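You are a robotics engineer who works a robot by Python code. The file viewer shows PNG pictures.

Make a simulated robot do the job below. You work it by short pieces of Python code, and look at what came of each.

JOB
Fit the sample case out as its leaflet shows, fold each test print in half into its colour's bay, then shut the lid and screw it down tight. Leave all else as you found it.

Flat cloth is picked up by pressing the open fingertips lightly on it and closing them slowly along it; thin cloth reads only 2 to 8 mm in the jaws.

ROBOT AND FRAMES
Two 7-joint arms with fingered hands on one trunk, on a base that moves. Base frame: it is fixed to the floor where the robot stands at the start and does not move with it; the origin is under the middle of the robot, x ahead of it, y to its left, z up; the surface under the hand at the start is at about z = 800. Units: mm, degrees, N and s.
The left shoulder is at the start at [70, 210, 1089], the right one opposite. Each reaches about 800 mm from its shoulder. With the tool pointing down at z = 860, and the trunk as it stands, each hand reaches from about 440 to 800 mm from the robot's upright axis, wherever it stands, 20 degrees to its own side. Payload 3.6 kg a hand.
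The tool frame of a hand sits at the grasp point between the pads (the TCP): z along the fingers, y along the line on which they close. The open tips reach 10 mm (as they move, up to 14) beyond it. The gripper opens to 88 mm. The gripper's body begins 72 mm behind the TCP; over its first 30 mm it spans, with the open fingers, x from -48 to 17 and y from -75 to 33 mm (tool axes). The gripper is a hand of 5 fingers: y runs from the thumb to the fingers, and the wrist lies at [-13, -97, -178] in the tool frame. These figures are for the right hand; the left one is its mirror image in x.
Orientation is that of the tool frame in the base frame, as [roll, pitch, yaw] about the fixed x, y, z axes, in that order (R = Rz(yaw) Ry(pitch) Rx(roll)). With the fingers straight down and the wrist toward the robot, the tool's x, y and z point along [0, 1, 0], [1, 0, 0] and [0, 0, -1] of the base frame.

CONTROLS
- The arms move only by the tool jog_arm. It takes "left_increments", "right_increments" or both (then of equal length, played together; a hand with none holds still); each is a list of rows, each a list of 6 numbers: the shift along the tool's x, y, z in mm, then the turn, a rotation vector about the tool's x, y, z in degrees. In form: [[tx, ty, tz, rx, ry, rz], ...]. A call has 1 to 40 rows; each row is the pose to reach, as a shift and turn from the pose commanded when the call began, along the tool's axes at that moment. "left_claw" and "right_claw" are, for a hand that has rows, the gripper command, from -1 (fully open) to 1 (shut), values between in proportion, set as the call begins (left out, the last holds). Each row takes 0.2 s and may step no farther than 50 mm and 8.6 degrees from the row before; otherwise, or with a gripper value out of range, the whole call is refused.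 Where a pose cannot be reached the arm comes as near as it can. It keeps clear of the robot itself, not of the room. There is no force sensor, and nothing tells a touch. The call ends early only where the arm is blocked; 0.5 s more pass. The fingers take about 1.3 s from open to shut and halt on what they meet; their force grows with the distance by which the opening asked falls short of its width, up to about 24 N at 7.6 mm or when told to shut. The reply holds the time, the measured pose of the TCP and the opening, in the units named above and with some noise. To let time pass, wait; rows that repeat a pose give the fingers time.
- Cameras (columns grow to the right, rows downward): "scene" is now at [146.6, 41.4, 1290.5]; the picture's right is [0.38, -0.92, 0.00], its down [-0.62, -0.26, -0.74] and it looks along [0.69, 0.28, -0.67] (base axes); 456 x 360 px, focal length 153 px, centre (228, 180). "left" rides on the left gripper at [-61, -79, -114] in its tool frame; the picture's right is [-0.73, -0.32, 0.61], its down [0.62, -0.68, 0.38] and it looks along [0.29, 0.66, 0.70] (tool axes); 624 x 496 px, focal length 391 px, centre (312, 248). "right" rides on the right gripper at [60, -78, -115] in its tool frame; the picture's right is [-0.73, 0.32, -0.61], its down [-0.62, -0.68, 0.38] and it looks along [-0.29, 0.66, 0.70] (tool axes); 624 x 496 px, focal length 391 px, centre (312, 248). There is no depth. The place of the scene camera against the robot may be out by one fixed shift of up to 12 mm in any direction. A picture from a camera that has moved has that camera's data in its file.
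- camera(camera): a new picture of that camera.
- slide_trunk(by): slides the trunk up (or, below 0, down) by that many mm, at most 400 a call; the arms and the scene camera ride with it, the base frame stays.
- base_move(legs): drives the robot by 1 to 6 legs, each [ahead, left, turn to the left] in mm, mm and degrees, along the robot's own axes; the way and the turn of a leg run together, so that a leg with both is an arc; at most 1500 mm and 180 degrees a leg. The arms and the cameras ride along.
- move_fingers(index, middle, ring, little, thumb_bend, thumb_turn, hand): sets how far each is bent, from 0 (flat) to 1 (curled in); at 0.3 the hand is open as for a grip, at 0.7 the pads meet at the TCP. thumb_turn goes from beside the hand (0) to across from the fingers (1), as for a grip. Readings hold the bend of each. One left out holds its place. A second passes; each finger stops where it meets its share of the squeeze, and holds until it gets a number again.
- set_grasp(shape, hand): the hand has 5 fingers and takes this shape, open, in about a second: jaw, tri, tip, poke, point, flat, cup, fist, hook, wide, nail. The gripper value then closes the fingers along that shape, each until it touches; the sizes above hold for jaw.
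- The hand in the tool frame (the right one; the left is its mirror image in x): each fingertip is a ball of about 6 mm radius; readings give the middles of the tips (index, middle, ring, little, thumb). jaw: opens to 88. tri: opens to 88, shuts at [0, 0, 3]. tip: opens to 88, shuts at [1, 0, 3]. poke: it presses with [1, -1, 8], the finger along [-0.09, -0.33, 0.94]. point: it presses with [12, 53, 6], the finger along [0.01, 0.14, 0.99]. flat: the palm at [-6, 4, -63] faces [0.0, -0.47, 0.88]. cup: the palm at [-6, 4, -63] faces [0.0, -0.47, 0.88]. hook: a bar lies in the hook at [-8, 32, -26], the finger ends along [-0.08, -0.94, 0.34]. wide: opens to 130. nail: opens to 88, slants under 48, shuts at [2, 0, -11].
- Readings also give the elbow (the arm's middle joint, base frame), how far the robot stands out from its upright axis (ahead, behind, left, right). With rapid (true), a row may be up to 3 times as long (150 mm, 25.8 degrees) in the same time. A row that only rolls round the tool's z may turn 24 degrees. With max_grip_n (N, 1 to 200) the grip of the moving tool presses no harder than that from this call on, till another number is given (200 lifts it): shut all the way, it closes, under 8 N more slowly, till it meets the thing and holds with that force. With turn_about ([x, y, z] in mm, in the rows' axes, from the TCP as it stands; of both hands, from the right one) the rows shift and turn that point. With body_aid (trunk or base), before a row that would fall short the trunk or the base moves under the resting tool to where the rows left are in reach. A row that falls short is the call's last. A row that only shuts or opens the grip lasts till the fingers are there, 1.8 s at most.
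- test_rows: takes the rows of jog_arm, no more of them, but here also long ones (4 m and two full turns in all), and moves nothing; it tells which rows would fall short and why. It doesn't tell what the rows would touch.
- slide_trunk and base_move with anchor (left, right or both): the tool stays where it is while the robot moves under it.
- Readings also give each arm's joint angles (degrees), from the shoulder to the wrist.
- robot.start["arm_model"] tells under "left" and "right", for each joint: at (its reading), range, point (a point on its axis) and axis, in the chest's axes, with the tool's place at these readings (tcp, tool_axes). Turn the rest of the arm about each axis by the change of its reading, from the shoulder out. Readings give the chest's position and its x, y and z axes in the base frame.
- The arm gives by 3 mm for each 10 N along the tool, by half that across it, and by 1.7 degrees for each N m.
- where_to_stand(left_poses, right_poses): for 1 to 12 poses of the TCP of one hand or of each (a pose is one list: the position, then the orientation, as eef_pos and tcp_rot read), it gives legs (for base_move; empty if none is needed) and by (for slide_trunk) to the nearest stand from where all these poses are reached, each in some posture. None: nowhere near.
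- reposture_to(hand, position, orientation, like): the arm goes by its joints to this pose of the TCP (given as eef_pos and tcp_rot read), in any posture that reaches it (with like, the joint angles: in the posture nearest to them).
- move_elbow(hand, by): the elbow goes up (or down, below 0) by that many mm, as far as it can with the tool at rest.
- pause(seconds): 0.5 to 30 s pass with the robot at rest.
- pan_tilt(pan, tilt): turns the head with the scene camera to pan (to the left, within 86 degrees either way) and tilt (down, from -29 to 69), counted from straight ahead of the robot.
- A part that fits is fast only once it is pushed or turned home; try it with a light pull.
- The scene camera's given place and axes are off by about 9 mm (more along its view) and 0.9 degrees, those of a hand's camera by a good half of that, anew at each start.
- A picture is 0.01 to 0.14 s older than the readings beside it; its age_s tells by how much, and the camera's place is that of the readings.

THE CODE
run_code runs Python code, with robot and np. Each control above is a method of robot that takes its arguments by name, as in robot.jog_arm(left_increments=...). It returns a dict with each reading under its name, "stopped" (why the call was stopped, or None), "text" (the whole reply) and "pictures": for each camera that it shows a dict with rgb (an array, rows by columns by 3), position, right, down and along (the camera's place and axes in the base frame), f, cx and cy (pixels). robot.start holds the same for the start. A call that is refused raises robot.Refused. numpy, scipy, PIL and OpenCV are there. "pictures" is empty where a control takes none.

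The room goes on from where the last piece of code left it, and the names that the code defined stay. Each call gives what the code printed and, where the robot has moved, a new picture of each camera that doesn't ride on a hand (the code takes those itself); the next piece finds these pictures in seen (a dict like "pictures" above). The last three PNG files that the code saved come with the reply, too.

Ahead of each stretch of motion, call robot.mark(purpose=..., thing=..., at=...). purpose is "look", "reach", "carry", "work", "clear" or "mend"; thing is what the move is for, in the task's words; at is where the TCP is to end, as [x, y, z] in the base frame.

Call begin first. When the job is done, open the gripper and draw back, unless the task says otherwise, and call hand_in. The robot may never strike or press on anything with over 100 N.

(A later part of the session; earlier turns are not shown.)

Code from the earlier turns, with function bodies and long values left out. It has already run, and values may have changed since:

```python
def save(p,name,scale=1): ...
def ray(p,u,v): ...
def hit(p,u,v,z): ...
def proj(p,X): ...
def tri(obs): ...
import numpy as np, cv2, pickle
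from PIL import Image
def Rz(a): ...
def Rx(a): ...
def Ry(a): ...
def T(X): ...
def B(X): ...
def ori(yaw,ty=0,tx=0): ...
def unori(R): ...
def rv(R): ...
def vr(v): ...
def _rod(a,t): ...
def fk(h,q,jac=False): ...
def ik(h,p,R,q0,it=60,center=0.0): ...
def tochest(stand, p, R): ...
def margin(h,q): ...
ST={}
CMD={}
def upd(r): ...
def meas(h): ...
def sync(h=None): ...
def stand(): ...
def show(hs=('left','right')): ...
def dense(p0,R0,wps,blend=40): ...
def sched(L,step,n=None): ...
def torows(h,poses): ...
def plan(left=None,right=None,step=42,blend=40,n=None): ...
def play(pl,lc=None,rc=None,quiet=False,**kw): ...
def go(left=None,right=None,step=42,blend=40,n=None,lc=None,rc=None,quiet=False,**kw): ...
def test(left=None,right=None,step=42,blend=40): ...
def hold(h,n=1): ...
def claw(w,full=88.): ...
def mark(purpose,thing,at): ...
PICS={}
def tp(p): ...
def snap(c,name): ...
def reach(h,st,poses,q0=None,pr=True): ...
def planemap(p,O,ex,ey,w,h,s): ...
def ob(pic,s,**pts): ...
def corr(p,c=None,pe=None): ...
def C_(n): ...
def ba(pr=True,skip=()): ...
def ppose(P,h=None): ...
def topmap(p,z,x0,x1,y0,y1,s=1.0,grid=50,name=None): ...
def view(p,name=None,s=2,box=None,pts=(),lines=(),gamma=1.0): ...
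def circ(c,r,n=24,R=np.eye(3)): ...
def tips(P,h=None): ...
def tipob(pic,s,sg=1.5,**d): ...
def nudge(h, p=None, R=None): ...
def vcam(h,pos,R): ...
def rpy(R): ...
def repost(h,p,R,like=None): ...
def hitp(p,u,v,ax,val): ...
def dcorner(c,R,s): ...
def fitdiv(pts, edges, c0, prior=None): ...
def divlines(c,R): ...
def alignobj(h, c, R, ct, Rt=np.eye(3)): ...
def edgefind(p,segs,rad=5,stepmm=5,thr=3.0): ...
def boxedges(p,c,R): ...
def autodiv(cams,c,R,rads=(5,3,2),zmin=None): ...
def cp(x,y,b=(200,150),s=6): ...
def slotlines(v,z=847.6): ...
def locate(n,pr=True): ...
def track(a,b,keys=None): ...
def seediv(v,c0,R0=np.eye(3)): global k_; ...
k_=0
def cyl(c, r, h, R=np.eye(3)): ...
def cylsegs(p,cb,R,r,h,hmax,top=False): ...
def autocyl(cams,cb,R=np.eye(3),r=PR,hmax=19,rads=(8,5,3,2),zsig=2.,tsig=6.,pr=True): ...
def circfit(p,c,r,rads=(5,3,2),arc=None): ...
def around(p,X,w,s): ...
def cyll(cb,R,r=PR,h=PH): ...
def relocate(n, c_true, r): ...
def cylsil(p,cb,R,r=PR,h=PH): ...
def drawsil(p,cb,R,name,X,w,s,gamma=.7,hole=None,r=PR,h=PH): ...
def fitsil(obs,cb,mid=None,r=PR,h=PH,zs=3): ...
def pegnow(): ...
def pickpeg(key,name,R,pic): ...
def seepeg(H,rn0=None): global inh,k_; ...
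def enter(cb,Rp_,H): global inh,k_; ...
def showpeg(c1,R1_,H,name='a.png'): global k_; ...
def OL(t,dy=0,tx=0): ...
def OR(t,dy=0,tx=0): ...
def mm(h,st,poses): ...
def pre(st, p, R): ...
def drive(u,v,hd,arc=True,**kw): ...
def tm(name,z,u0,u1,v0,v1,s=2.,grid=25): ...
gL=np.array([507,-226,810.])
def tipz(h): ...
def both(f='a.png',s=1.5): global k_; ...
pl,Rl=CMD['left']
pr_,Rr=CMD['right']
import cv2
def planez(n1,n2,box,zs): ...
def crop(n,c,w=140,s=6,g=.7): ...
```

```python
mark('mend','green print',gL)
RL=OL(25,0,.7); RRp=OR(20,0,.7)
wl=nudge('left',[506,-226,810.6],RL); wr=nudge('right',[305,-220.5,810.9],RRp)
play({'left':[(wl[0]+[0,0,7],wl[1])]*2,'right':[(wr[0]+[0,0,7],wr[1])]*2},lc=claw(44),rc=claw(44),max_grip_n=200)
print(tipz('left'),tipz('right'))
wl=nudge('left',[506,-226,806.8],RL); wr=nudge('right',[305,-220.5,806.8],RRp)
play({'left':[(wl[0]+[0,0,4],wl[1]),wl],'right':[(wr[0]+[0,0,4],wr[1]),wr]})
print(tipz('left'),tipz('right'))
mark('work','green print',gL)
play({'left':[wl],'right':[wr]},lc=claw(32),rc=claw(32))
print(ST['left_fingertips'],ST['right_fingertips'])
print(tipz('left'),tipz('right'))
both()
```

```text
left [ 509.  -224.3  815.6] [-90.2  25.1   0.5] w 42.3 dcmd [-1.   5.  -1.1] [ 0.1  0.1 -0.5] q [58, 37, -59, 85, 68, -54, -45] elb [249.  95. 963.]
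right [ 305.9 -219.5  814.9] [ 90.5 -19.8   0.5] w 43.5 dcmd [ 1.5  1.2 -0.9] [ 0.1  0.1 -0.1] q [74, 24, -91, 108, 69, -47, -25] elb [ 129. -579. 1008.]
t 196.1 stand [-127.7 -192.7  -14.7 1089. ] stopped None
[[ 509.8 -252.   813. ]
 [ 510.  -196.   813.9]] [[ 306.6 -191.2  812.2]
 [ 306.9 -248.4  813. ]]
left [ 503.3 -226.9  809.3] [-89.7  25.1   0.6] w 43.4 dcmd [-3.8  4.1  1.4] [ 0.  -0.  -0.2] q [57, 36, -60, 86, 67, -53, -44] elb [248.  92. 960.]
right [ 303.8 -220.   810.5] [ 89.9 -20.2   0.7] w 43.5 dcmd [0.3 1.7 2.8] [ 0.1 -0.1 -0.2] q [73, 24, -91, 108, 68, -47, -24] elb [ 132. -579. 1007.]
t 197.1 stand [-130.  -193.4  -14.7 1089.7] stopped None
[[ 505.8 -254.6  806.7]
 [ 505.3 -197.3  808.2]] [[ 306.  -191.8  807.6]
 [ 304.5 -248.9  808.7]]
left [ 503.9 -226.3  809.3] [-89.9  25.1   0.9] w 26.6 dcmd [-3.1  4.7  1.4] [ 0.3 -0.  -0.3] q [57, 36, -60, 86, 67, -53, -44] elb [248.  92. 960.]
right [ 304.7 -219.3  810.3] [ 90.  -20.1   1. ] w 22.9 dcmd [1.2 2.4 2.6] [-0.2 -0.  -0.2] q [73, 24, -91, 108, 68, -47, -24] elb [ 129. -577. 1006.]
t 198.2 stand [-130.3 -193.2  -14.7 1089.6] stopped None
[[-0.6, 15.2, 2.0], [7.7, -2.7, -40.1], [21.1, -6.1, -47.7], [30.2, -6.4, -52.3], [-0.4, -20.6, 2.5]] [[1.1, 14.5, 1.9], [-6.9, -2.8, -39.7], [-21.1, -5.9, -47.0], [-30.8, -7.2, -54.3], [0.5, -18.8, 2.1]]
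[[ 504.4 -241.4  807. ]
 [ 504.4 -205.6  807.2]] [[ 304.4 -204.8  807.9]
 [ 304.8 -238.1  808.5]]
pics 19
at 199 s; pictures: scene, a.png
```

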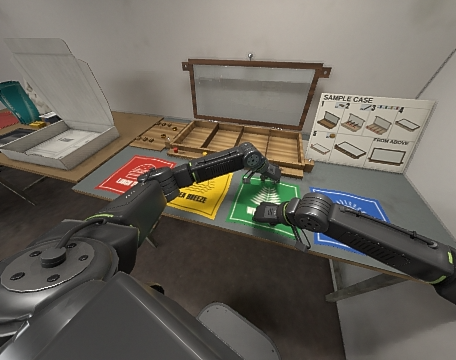

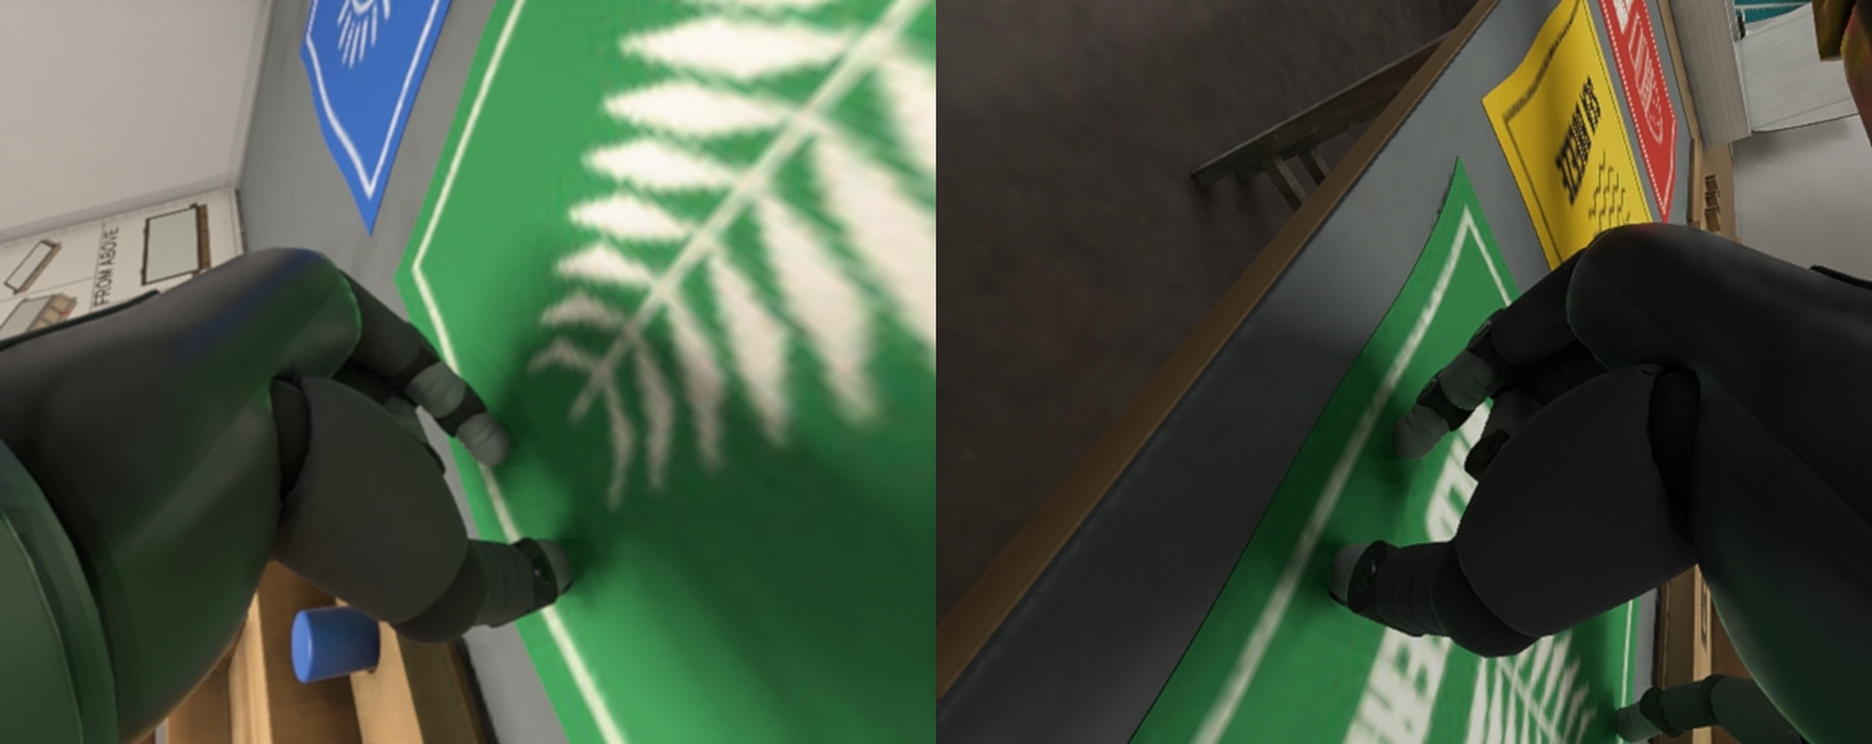

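```python
ims=[tm(n,801.5,460,550,-290,-170,s=5,grid=10) for n in ('Lc17','Lc19')]+[tm(n,801.5,270,360,-280,-160,s=5,grid=10) for n in ('Rc17','Rc19')]
Image.fromarray(np.vstack([np.hstack(ims[:2]),(255*(np.hstack(ims[2:])/255.)**.6).astype(np.uint8)])).save('a.png')
Image.fromarray(np.hstack([crop('Lc19',(355,345)),crop('Rc19',(300,340),g=.55)])).save('b.png')
```

```text
at 199 s; pictures: a.png, b.png
```

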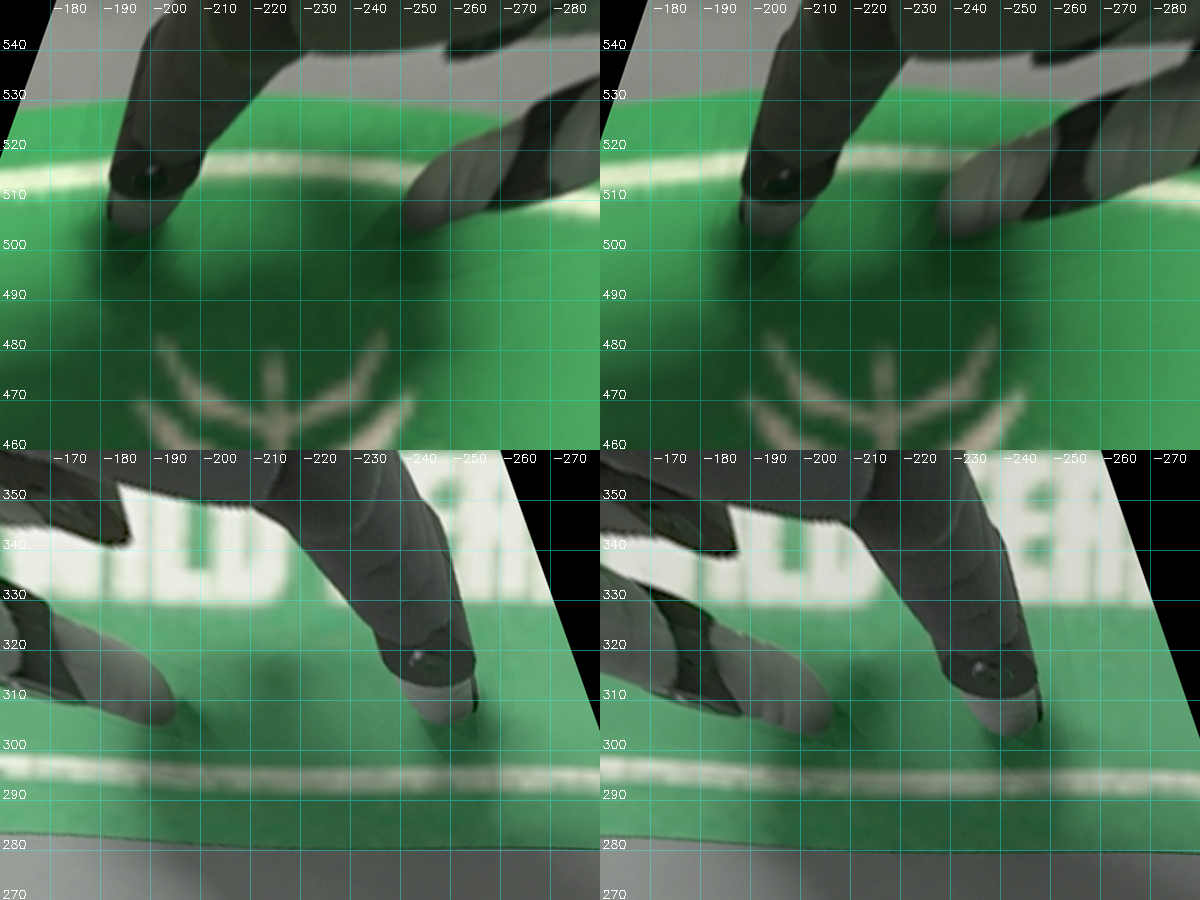

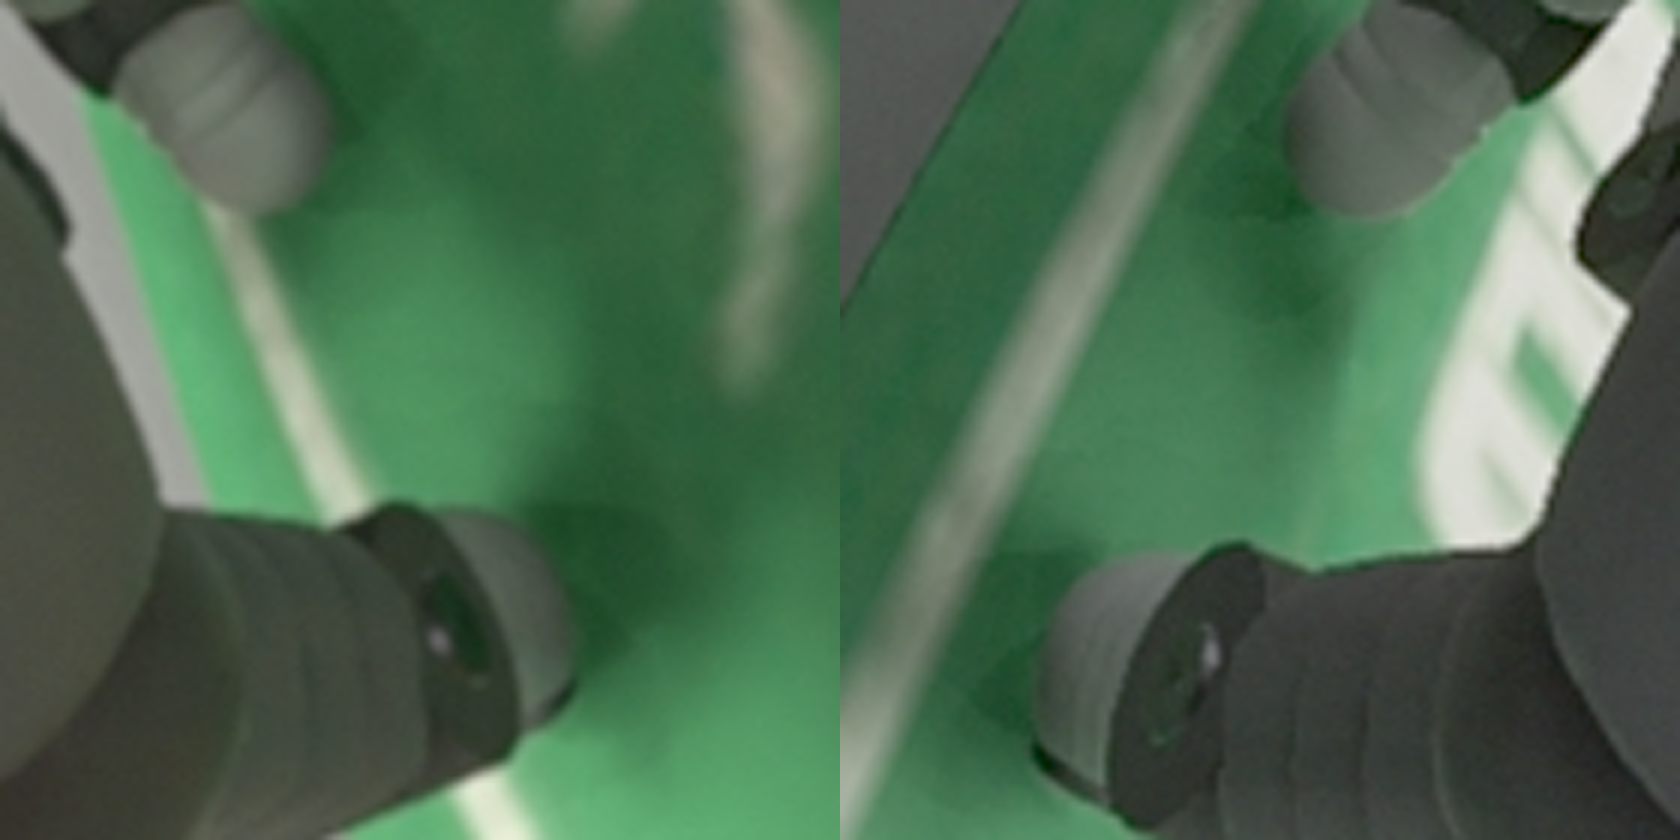

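```python
play({'left':[CMD['left']]*2,'right':[CMD['right']]*2},lc=1,rc=1)
print(ST['left_fingertips'],ST['right_fingertips'])
print(tipz('left'),tipz('right'))
both()
```

```text
left [ 503.1 -230.   810.6] [-89.7  25.1   0.2] w 0.2 dcmd [-3.9  1.   2.7] [-0.4 -0.  -0.4] q [57, 36, -60, 86, 67, -53, -44] elb [249.  91. 956.]
right [ 303.4 -219.4  811.5] [ 89.7 -20.2   0.3] w 0.2 dcmd [-0.1  2.3  3.8] [ 0.5 -0.1 -0.2] q [73, 24, -91, 108, 68, -47, -24] elb [ 131. -580. 1003.]
t 199.9 stand [-130.7 -193.5  -14.7 1089.5] stopped None
[[-0.8, 10.7, 5.2], [7.3, -2.7, -38.8], [21.1, -6.1, -47.7], [30.2, -6.4, -52.3], [-0.7, -5.5, 2.8]] [[-1.4, 15.6, 6.2], [-6.9, -2.8, -39.7], [-21.1, -5.9, -47.0], [-31.3, -7.2, -52.1], [0.4, -9.5, 2.8]]
[[ 504.7 -240.6  805.5]
 [ 503.6 -224.4  807.8]] [[ 307.  -203.8  806.1]
 [ 303.9 -228.9  808.8]]
pics 20
at 200 s; pictures: scene, a.png
```

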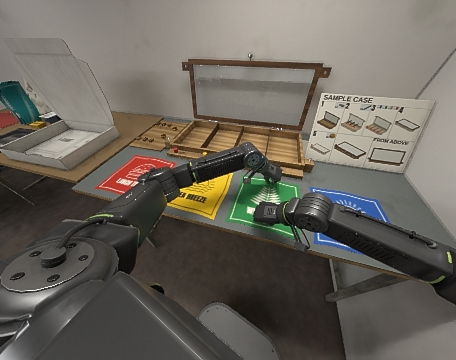

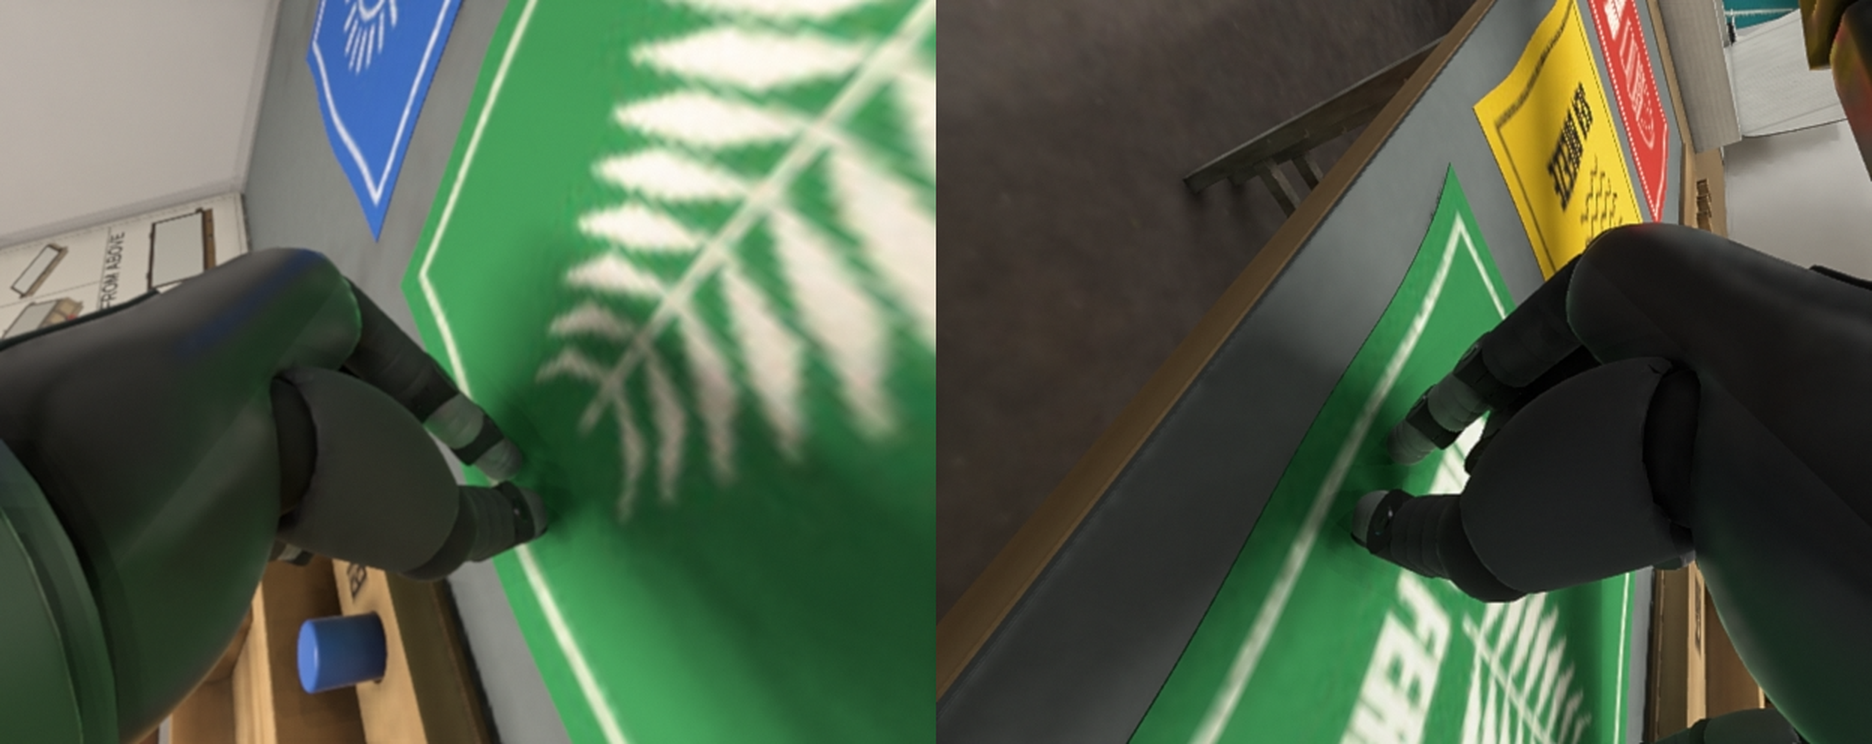

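```python
pl,Rl=CMD['left']; pr_,Rr=CMD['right']
dz=[2,3.5,5,8,14,20]
play({'left':[(pl+[0,0,d],Rl) for d in dz],'right':[(pr_+[0,0,d],Rr) for d in dz]})
print(ST['left_fingertips'],ST['right_fingertips'])
print(tipz('left'),tipz('right'))
both()
```

```text
left [ 504.9 -225.1  827.1] [-90.   24.9   1.1] w 0.2 dcmd [-2.1  5.8 -0.8] [ 0.5  0.2 -0.3] q [59, 37, -59, 87, 68, -56, -43] elb [255.  93. 969.]
right [ 305.1 -221.3  826.7] [ 89.9 -20.    1.2] w 0.2 dcmd [ 1.6  0.5 -1. ] [-0.4  0.1 -0.3] q [76, 24, -91, 110, 70, -48, -23] elb [ 131. -584. 1020.]
t 201.7 stand [-128.7 -193.5  -14.7 1088.7] stopped None
[[-3.0, -6.7, 0.3], [8.0, -3.3, -41.0], [21.1, -6.1, -47.7], [30.7, -6.6, -51.9], [5.2, 2.0, 0.9]] [[4.7, -14.1, -5.3], [-8.1, -1.3, -42.5], [-20.6, -6.1, -49.8], [-30.9, -6.3, -55.8], [-4.2, 7.8, -2.4]]
[[ 502.3 -218.4  825.7]
 [ 510.  -227.1  828.4]] [[ 298.8 -235.2  830.3]
 [ 308.3 -213.4  830.2]]
pics 21
at 202 s; pictures: scene, a.png
```

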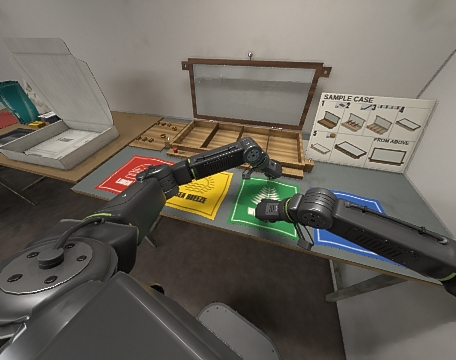

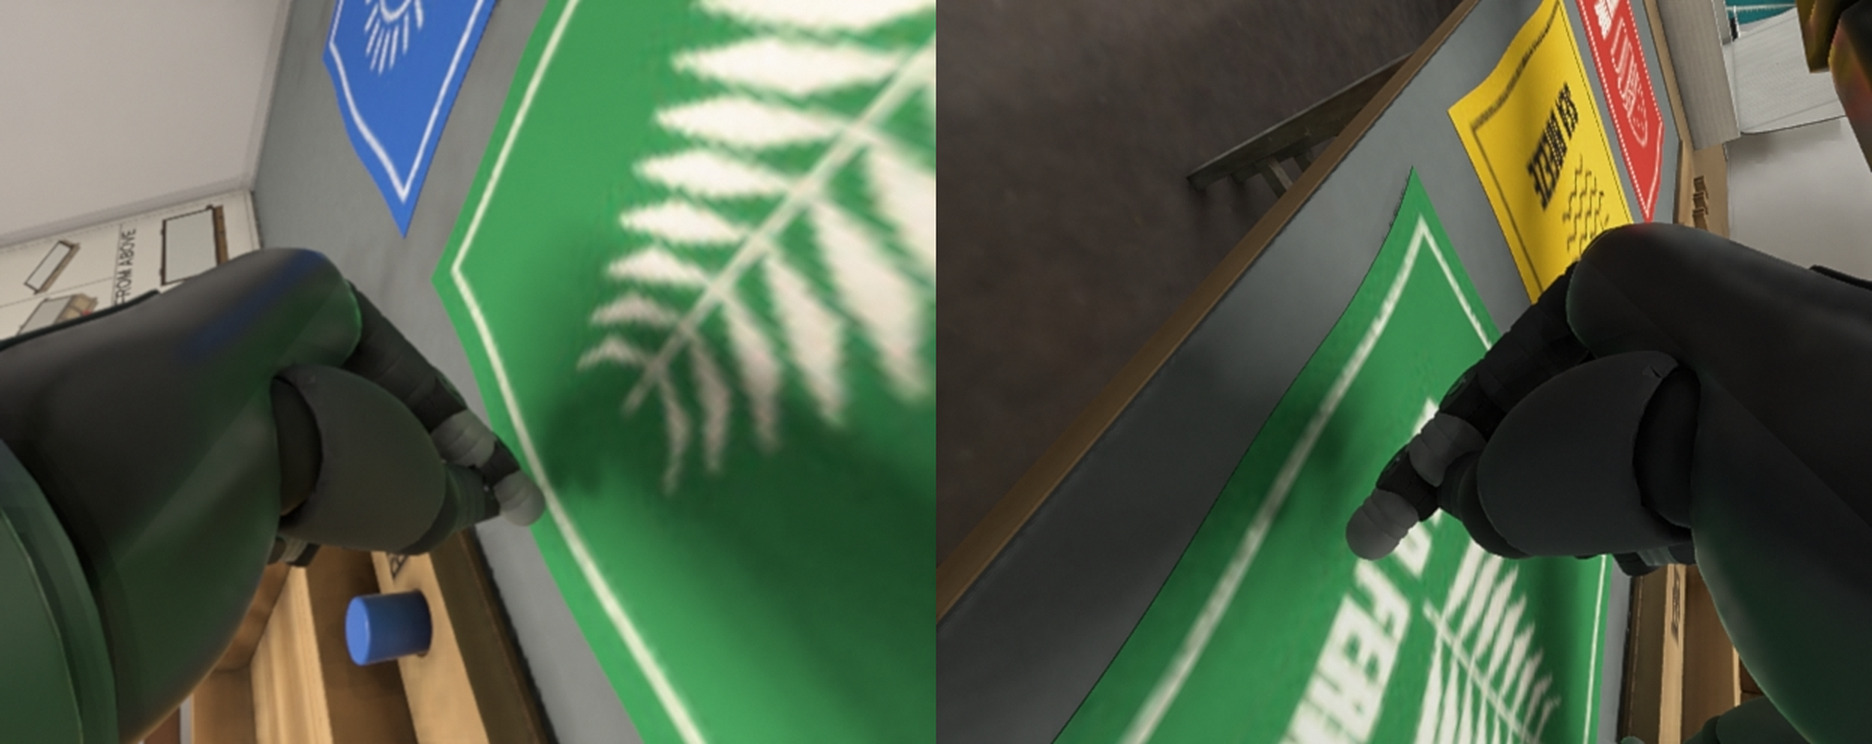

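```python
mark('mend','green print',[503,-226,809])
upd(robot.set_grasp(shape='jaw',hand='left')); upd(robot.set_grasp(shape='jaw',hand='right'))
RL=OL(15,0,-.8); RRp=OR(12,0,-.8)
gL=np.array([503,-226,808.]); gR=np.array([303,-220.5,808.])
wl=nudge('left',gL+[0,0,8],RL); wr=nudge('right',gR+[0,0,8],RRp)
go(left=[wl],right=[wr],n=3,lc=-1,rc=-1)
def tipz(h,idx=(0,1,4)):
    p,R=meas(h); f=np.array(ST[h+'_fingertips']); return np.round([p+R@f[i] for i in idx],1).tolist()
print(ST['left_fingertips'],ST['right_fingertips'])
print(tipz('left'),tipz('right'))
both()
```

```text
left [ 503.2 -225.4  816.4] [-89.9  15.   -1. ] w 82.4 dcmd [-1.8  6.5 -0.6] [ 0.1  0.2 -0.3] q [60, 34, -58, 78, 78, -60, -49] elb [259.  77. 967.]
right [ 302.2 -220.1  816.3] [ 89.9 -11.9  -1.1] w 82.4 dcmd [ 0.9  1.  -0.7] [-0.1  0.2 -0.3] q [74, 23, -90, 104, 82, -49, -30] elb [ 134. -577. 1012.]
t 205.4 stand [-128.5 -193.6  -14.7 1088.7] stopped None
[[-4.9, 47.7, 2.3], [9.2, 50.0, 4.3], [23.0, 48.8, -0.1], [36.4, 44.5, -15.9], [0.5, -50.2, 0.4]] [[5.0, 48.8, 1.5], [-8.7, 50.1, 4.4], [-23.2, 49.2, -0.2], [-36.9, 46.9, -16.9], [0.1, -51.7, 1.2]]
[[498.9, -273.1, 813.7], [513.0, -275.5, 815.5], [503.9, -175.2, 815.3]] [[297.5, -171.3, 814.7], [311.5, -169.9, 814.7], [302.4, -271.8, 814.1]]
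pics 22
at 205 s; pictures: scene, a.png
```

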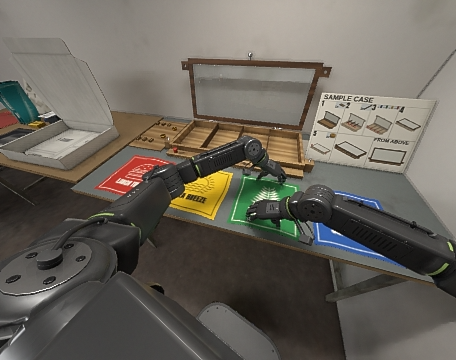

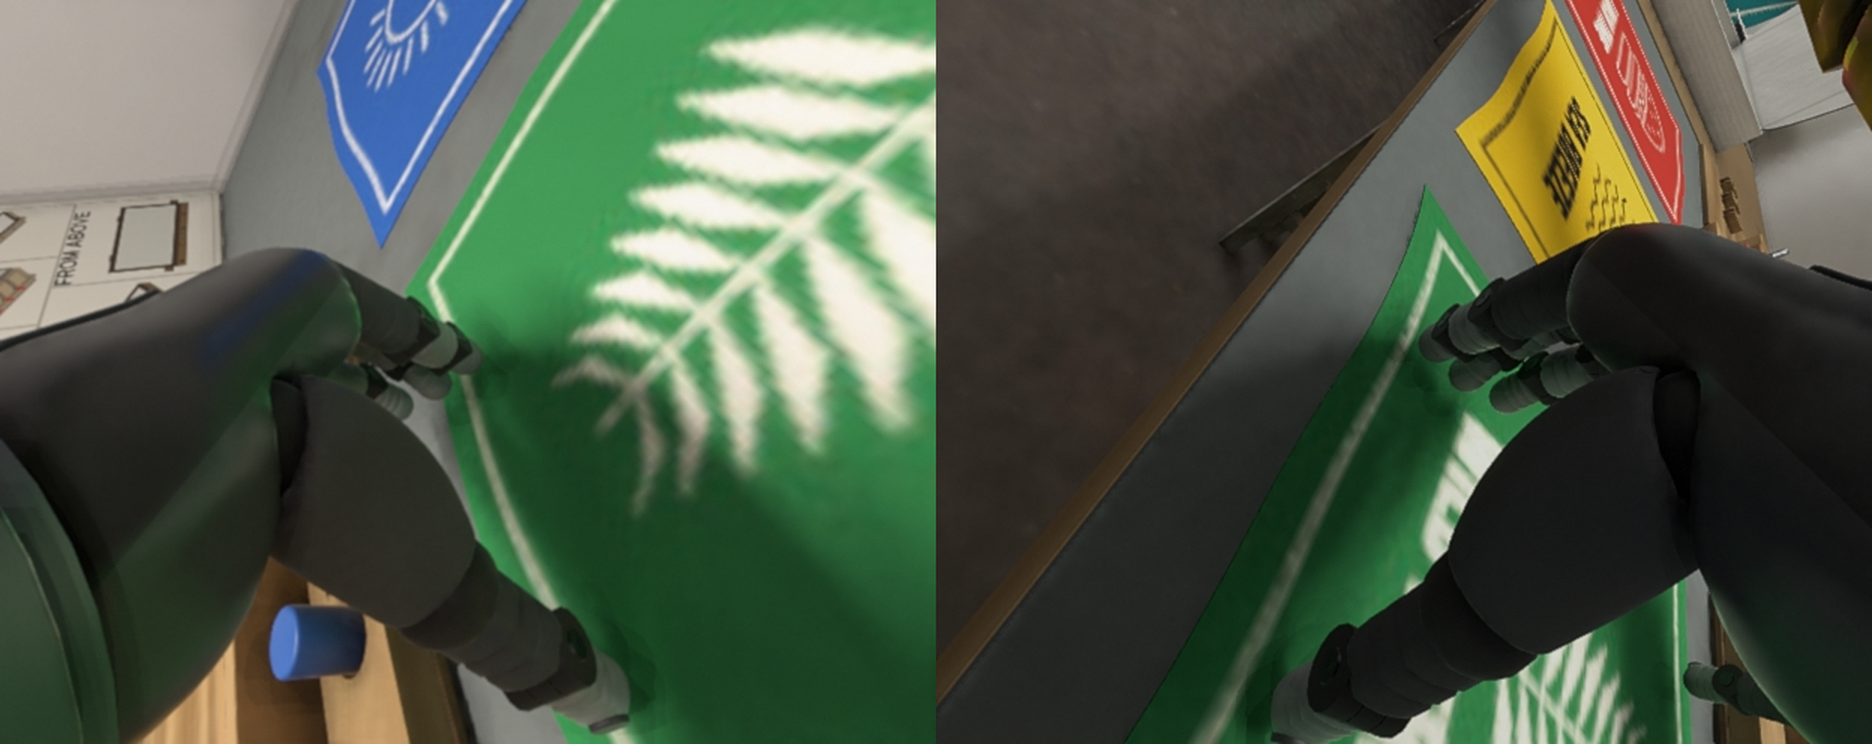

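```python
pl,Rl=CMD['left']; pr_,Rr=CMD['right']
play({'left':[(pl+[0,0,-4],Rl),(pl+[0,0,-8],Rl)],'right':[(pr_+[0,0,-4],Rr),(pr_+[0,0,-8],Rr)]})
print(tipz('left'),tipz('right'))
mark('work','green print',gL)
def hold2(n=1,**kw): return play({'left':[CMD['left']]*n,'right':[CMD['right']]*n},**kw)
hold2(lc=claw(62),rc=claw(62))
print(ST['left_fingertips'],ST['right_fingertips'])
print(tipz('left'),tipz('right'))
both()
```

```text
left [ 503.7 -227.2  807.9] [-89.9  15.   -1.1] w 82.9 dcmd [-1.2  4.6 -1.1] [ 0.   0.2 -0.4] q [59, 34, -58, 78, 78, -59, -49] elb [258.  82. 964.]
right [ 302.1 -221.   807.7] [ 89.9 -12.1  -1. ] w 81.2 dcmd [ 0.9  0.1 -1.3] [-0.2 -0.  -0.3] q [74, 23, -90, 104, 81, -48, -31] elb [ 133. -579. 1006.]
t 207.1 stand [-129.  -193.3  -14.7 1088.7] stopped None
[[499.1, -276.1, 805.7], [513.6, -277.3, 807.1], [504.5, -177.1, 806.7]] [[297.7, -170.9, 805.2], [311.5, -170.9, 806.1], [302.8, -270.3, 806.1]]
left [ 503.4 -228.6  809.6] [-89.9  15.1  -1.1] w 65.5 dcmd [-1.5  3.3  0.6] [ 0.   0.1 -0.4] q [59, 34, -58, 78, 78, -59, -49] elb [257.  75. 966.]
right [ 302.2 -221.5  809.6] [ 89.9 -12.1  -1.1] w 65.8 dcmd [ 1.  -0.3  0.6] [-0.1 -0.  -0.3] q [74, 23, -90, 104, 81, -48, -31] elb [ 130. -574. 1007.]
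t 208.0 stand [-128.4 -191.6  -14.7 1091.1] stopped None
[[-5.4, 42.1, 2.5], [9.0, 38.3, 3.1], [22.6, 37.5, -0.1], [36.2, 39.0, -10.8], [1.3, -41.0, 1.9]] [[4.1, 41.0, 3.1], [-9.2, 37.1, 3.2], [-22.9, 38.5, -0.5], [-35.6, 39.1, -11.3], [-0.2, -41.9, 2.1]]
[[498.7, -270.7, 806.6], [512.8, -266.9, 809.7], [505.3, -187.6, 807.3]] [[298.8, -180.4, 806.5], [311.8, -184.3, 809.1], [303.0, -263.3, 806.8]]
pics 23
at 208 s; pictures: scene, a.png
```

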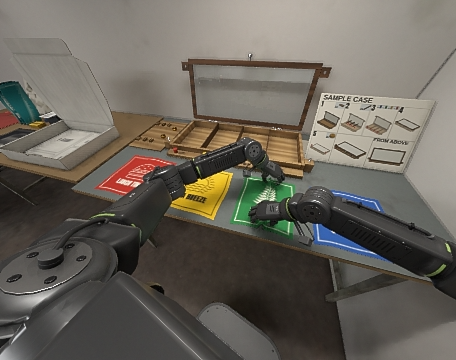

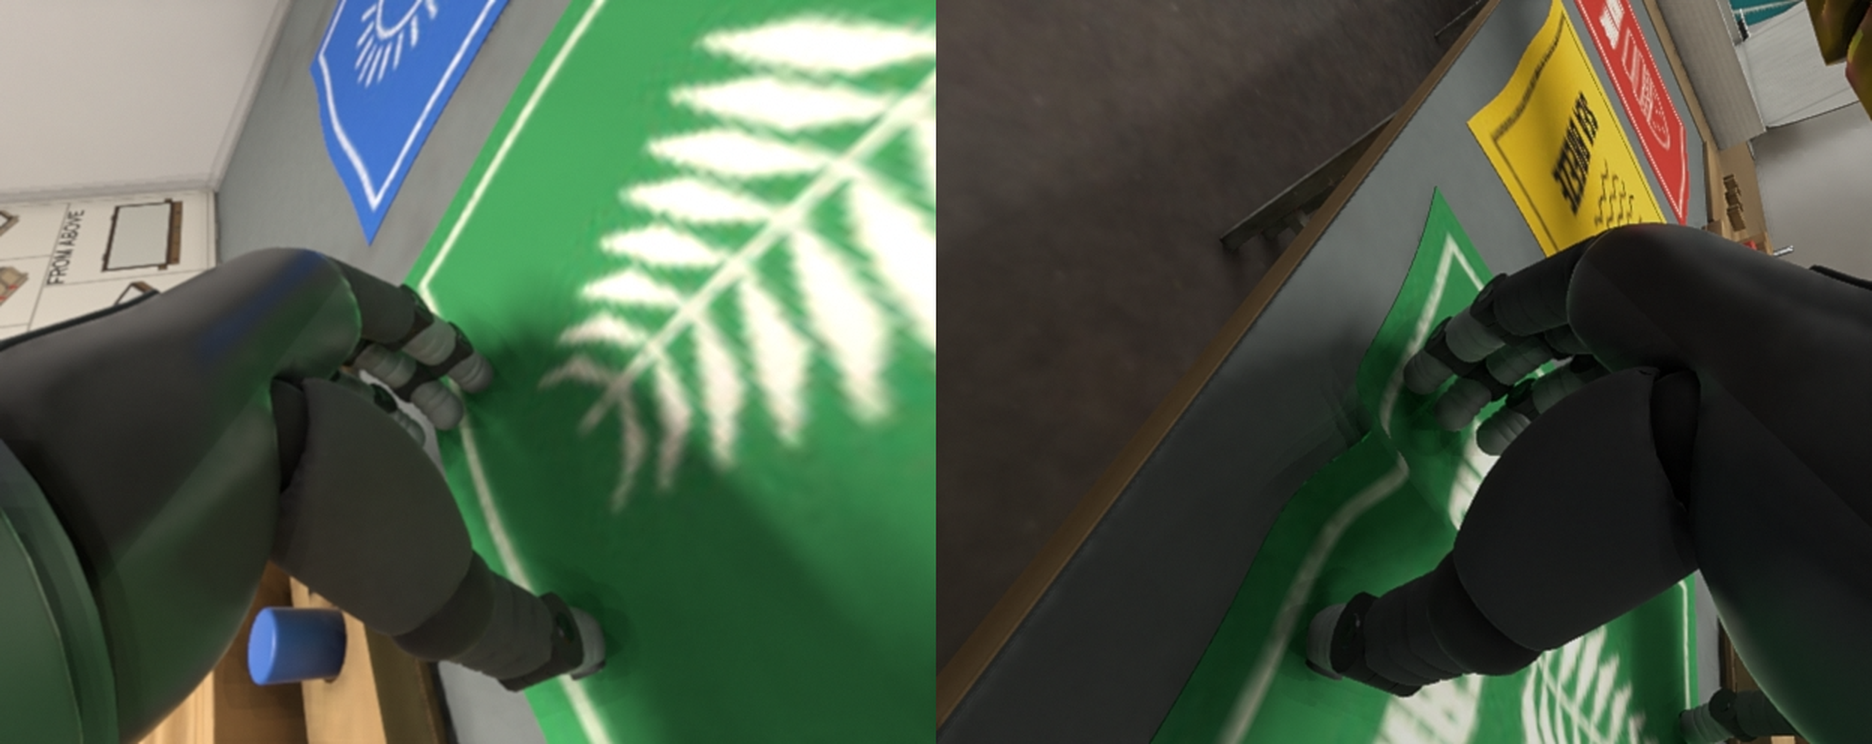

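```python
play({'right':[CMD['right']]},rc=claw(42),quiet=True)
play({'right':[CMD['right']]},rc=claw(22))
print(ST['left_fingertips'],ST['right_fingertips'])
print(tipz('left'),tipz('right'))
both(); view(C_('Sc%d'%k_),'b.png',s=8,box=(215,160,325,250));
```

```text
right [ 300.8 -220.3  812.5] [ 89.9 -12.1  -1.2] w 30.2 dcmd [-0.4  0.8  3.5] [-0.  -0.  -0.3] q [74, 23, -90, 104, 81, -48, -31] elb [ 132. -577. 1007.]
t 211.6 stand [-129.7 -193.7  -14.7 1090. ] stopped None
[[-4.3, 36.4, 3.9], [8.8, 37.0, 3.0], [23.1, 36.8, 1.3], [35.8, 37.7, -11.2], [0.1, -37.3, 2.4]] [[5.3, 25.3, 4.0], [-8.7, 18.1, 3.7], [-22.8, 18.2, -0.7], [-35.2, 19.6, -11.1], [-0.9, -22.3, 3.2]]
[[499.5, -264.6, 806.8], [511.9, -265.1, 811.1], [503.5, -190.8, 808.2]] [[296.4, -194.9, 808.0], [310.1, -202.1, 811.1], [302.5, -242.5, 809.1]]
pics 24
at 212 s; pictures: scene, a.png, b.png
```

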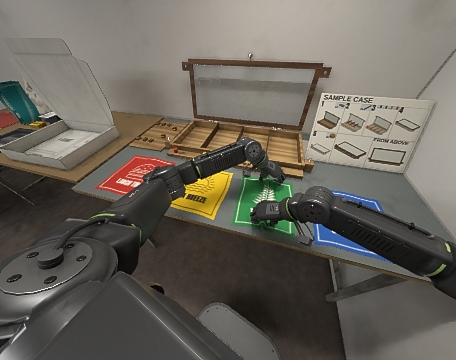

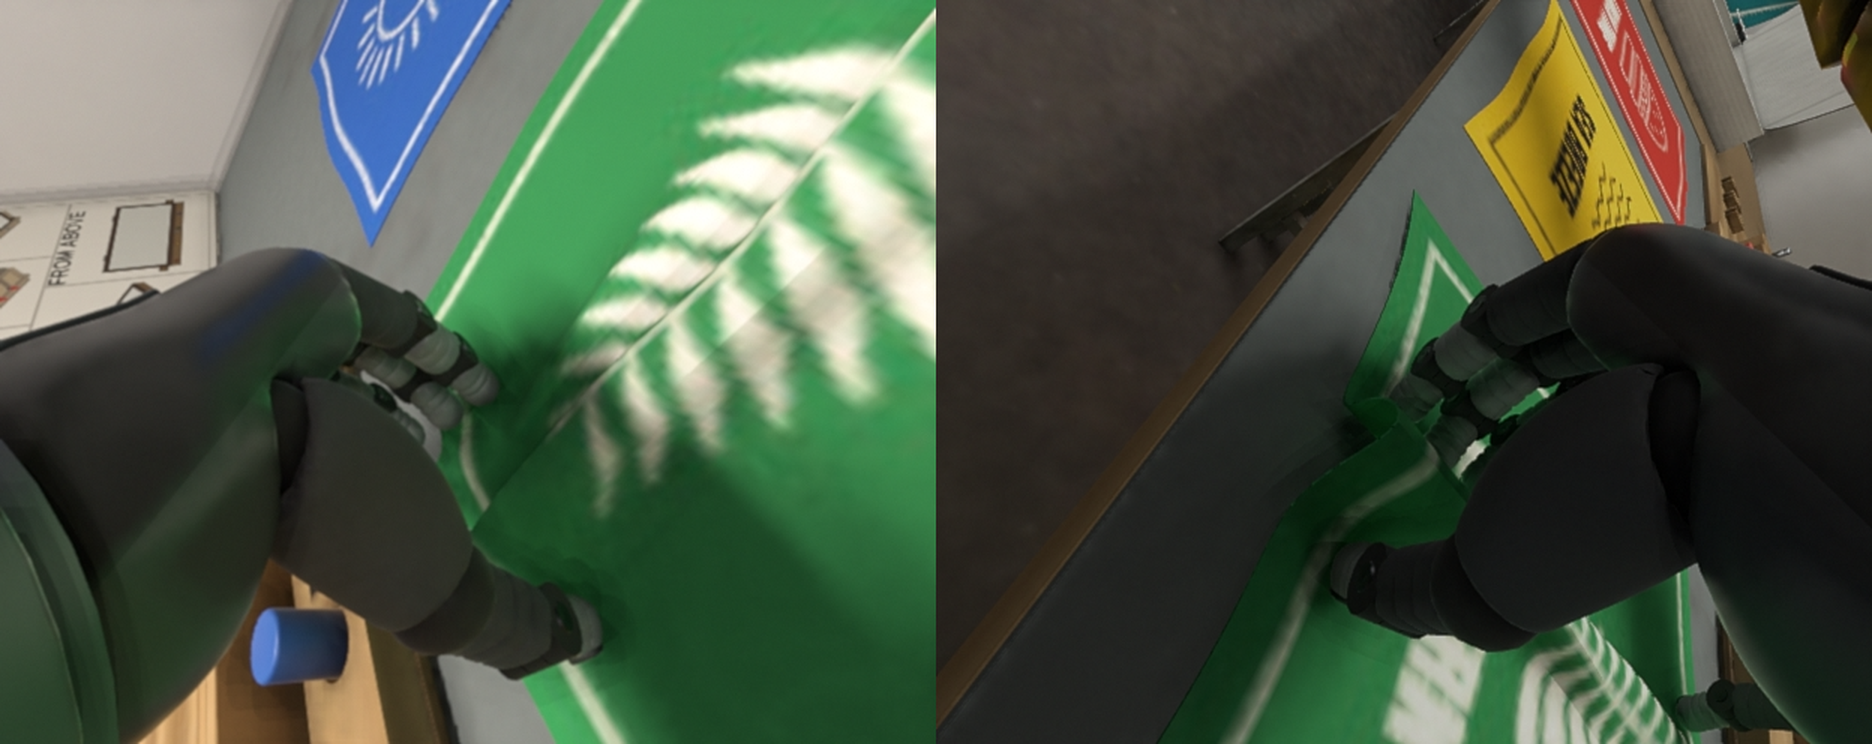

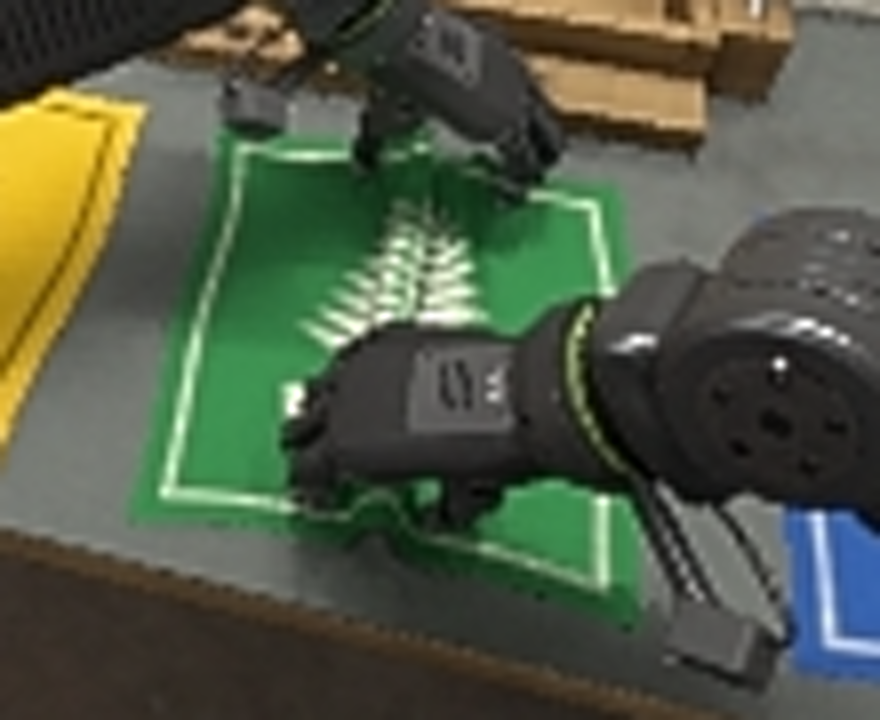

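```python
play({'left':[CMD['left']]},lc=claw(42),quiet=True)
play({'left':[CMD['left']]},lc=claw(22),quiet=True)
hold2(2,lc=1,rc=1)
print(ST['left_fingertips'],ST['right_fingertips'])
print(tipz('left'),tipz('right'))
both(); view(C_('Sc%d'%k_),'b.png',s=8,box=(215,160,325,250));
```

```text
left [ 503.6 -226.7  810.4] [-89.8  15.2  -1.2] w 11.1 dcmd [-1.3  5.2  1.4] [-0.1 -0.  -0.3] q [59, 34, -58, 77, 78, -59, -49] elb [257.  75. 966.]
right [ 301.7 -217.9  811.8] [ 89.9 -12.2  -1.6] w 3.5 dcmd [0.5 3.2 2.8] [ 0.4 -0.1 -0.2] q [74, 23, -90, 104, 82, -48, -31] elb [ 132. -577. 1007.]
t 214.4 stand [-129.5 -193.4  -14.7 1090.1] stopped None
[[-3.6, 15.3, 2.1], [10.3, 9.3, 4.1], [22.6, 7.5, -0.5], [36.1, 9.0, -10.3], [-1.5, 3.2, -3.1]] [[5.2, 10.4, 3.9], [-9.2, 4.6, 3.2], [-23.6, 5.3, 0.4], [-35.7, 6.6, -10.1], [0.6, -8.9, 1.8]]
[[500.7, -242.0, 807.7], [514.6, -236.0, 809.3], [501.4, -229.8, 813.1]] [[297.4, -207.4, 807.2], [311.4, -213.2, 810.7], [301.6, -226.7, 809.7]]
pics 25
at 215 s; pictures: scene, a.png, b.png
```

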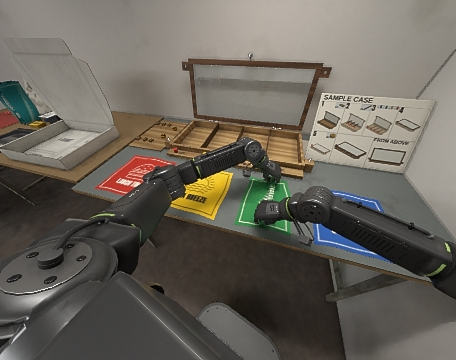

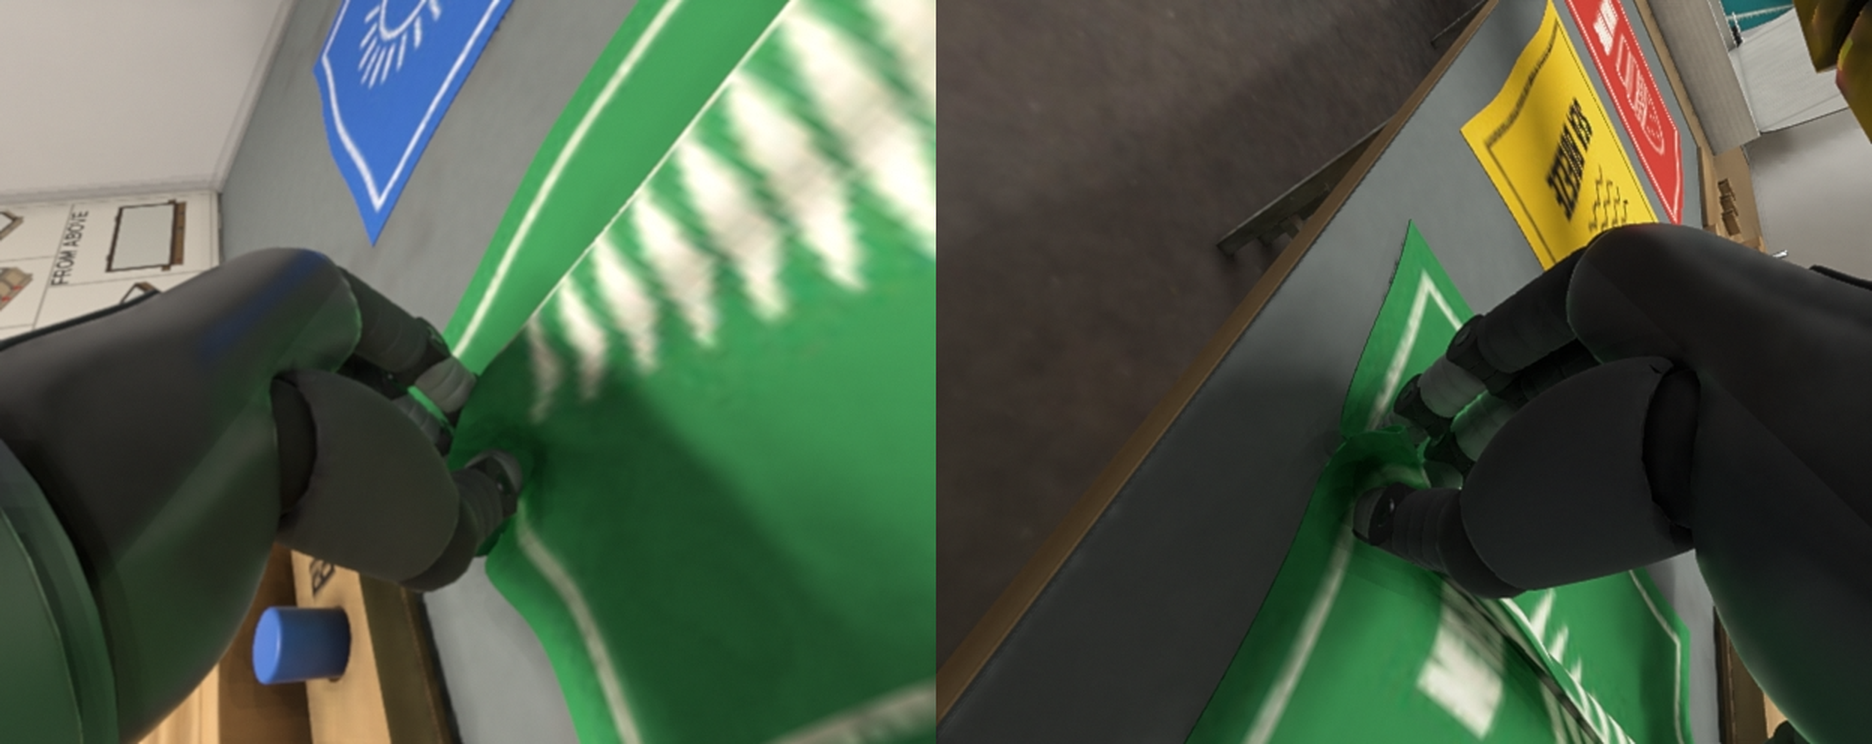

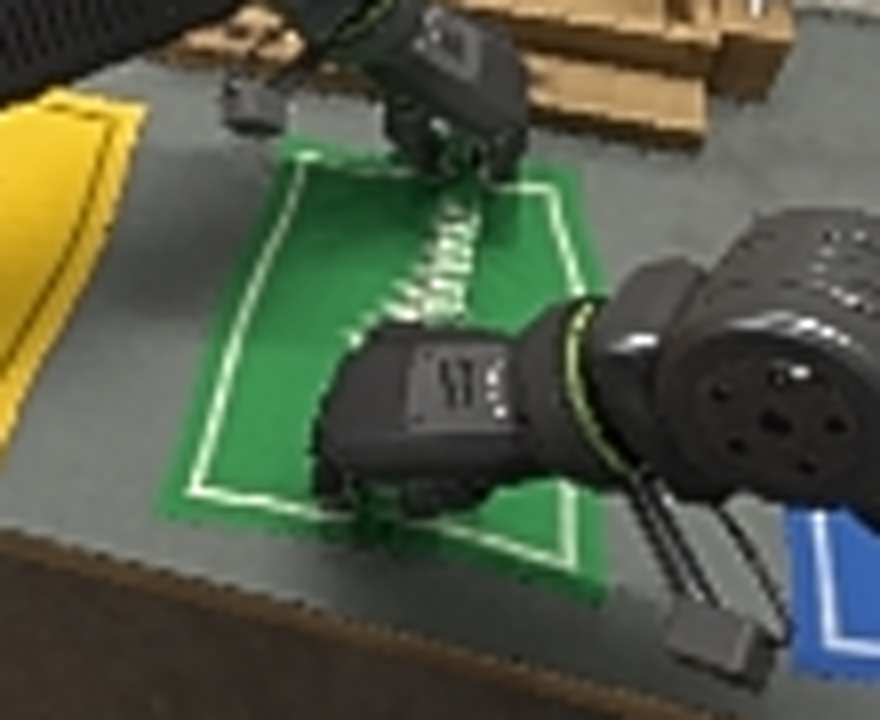

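```python
mark('carry','green print',[503,-226,950])
pl,Rl=CMD['left']; pr_,Rr=CMD['right']
dz=[4,12,25,45,68,92,115,132,142]
play({'left':[(pl+[0,0,d],Rl) for d in dz],'right':[(pr_+[0,0,d],Rr) for d in dz]})
print(ST['left_fingertips'],ST['right_fingertips'])
print(tipz('left'),tipz('right'))
both(); view(C_('Sc%d'%k_),'b.png',s=8,box=(205,130,335,250));
```

```text
left [ 502.5 -227.   947.8] [-89.8  15.   -0.8] w 4.6 dcmd [-2.5  4.9 -3.2] [ 0.3  0.2 -0.2] q [75, 36, -60, 81, 86, -70, -41] elb [ 277.   82. 1036.]
right [ 303.1 -220.4  949.4] [ 90.  -12.   -1.1] w 0.0 dcmd [ 1.9  0.8 -1.6] [-0.1  0.1 -0.2] q [88, 23, -81, 106, 95, -59, -26] elb [ 143. -579. 1083.]
t 217.3 stand [-127.9 -193.1  -14.7 1089.2] stopped None
[[-6.4, 15.2, 2.9], [8.5, -0.1, 1.4], [23.4, 3.1, 0.1], [35.6, 3.7, -9.7], [-3.3, 4.9, -1.8]] [[4.8, 7.7, 4.1], [-11.3, 2.5, 4.8], [-22.3, -0.5, 0.1], [-35.4, 1.7, -10.6], [-0.2, -0.1, 2.0]]
[[497.0, -242.2, 943.5], [511.0, -226.9, 948.6], [498.8, -231.9, 948.8]] [[299.2, -212.6, 944.5], [315.1, -217.8, 947.1], [303.7, -220.4, 947.5]]
pics 26
at 218 s; pictures: scene, a.png, b.png
```

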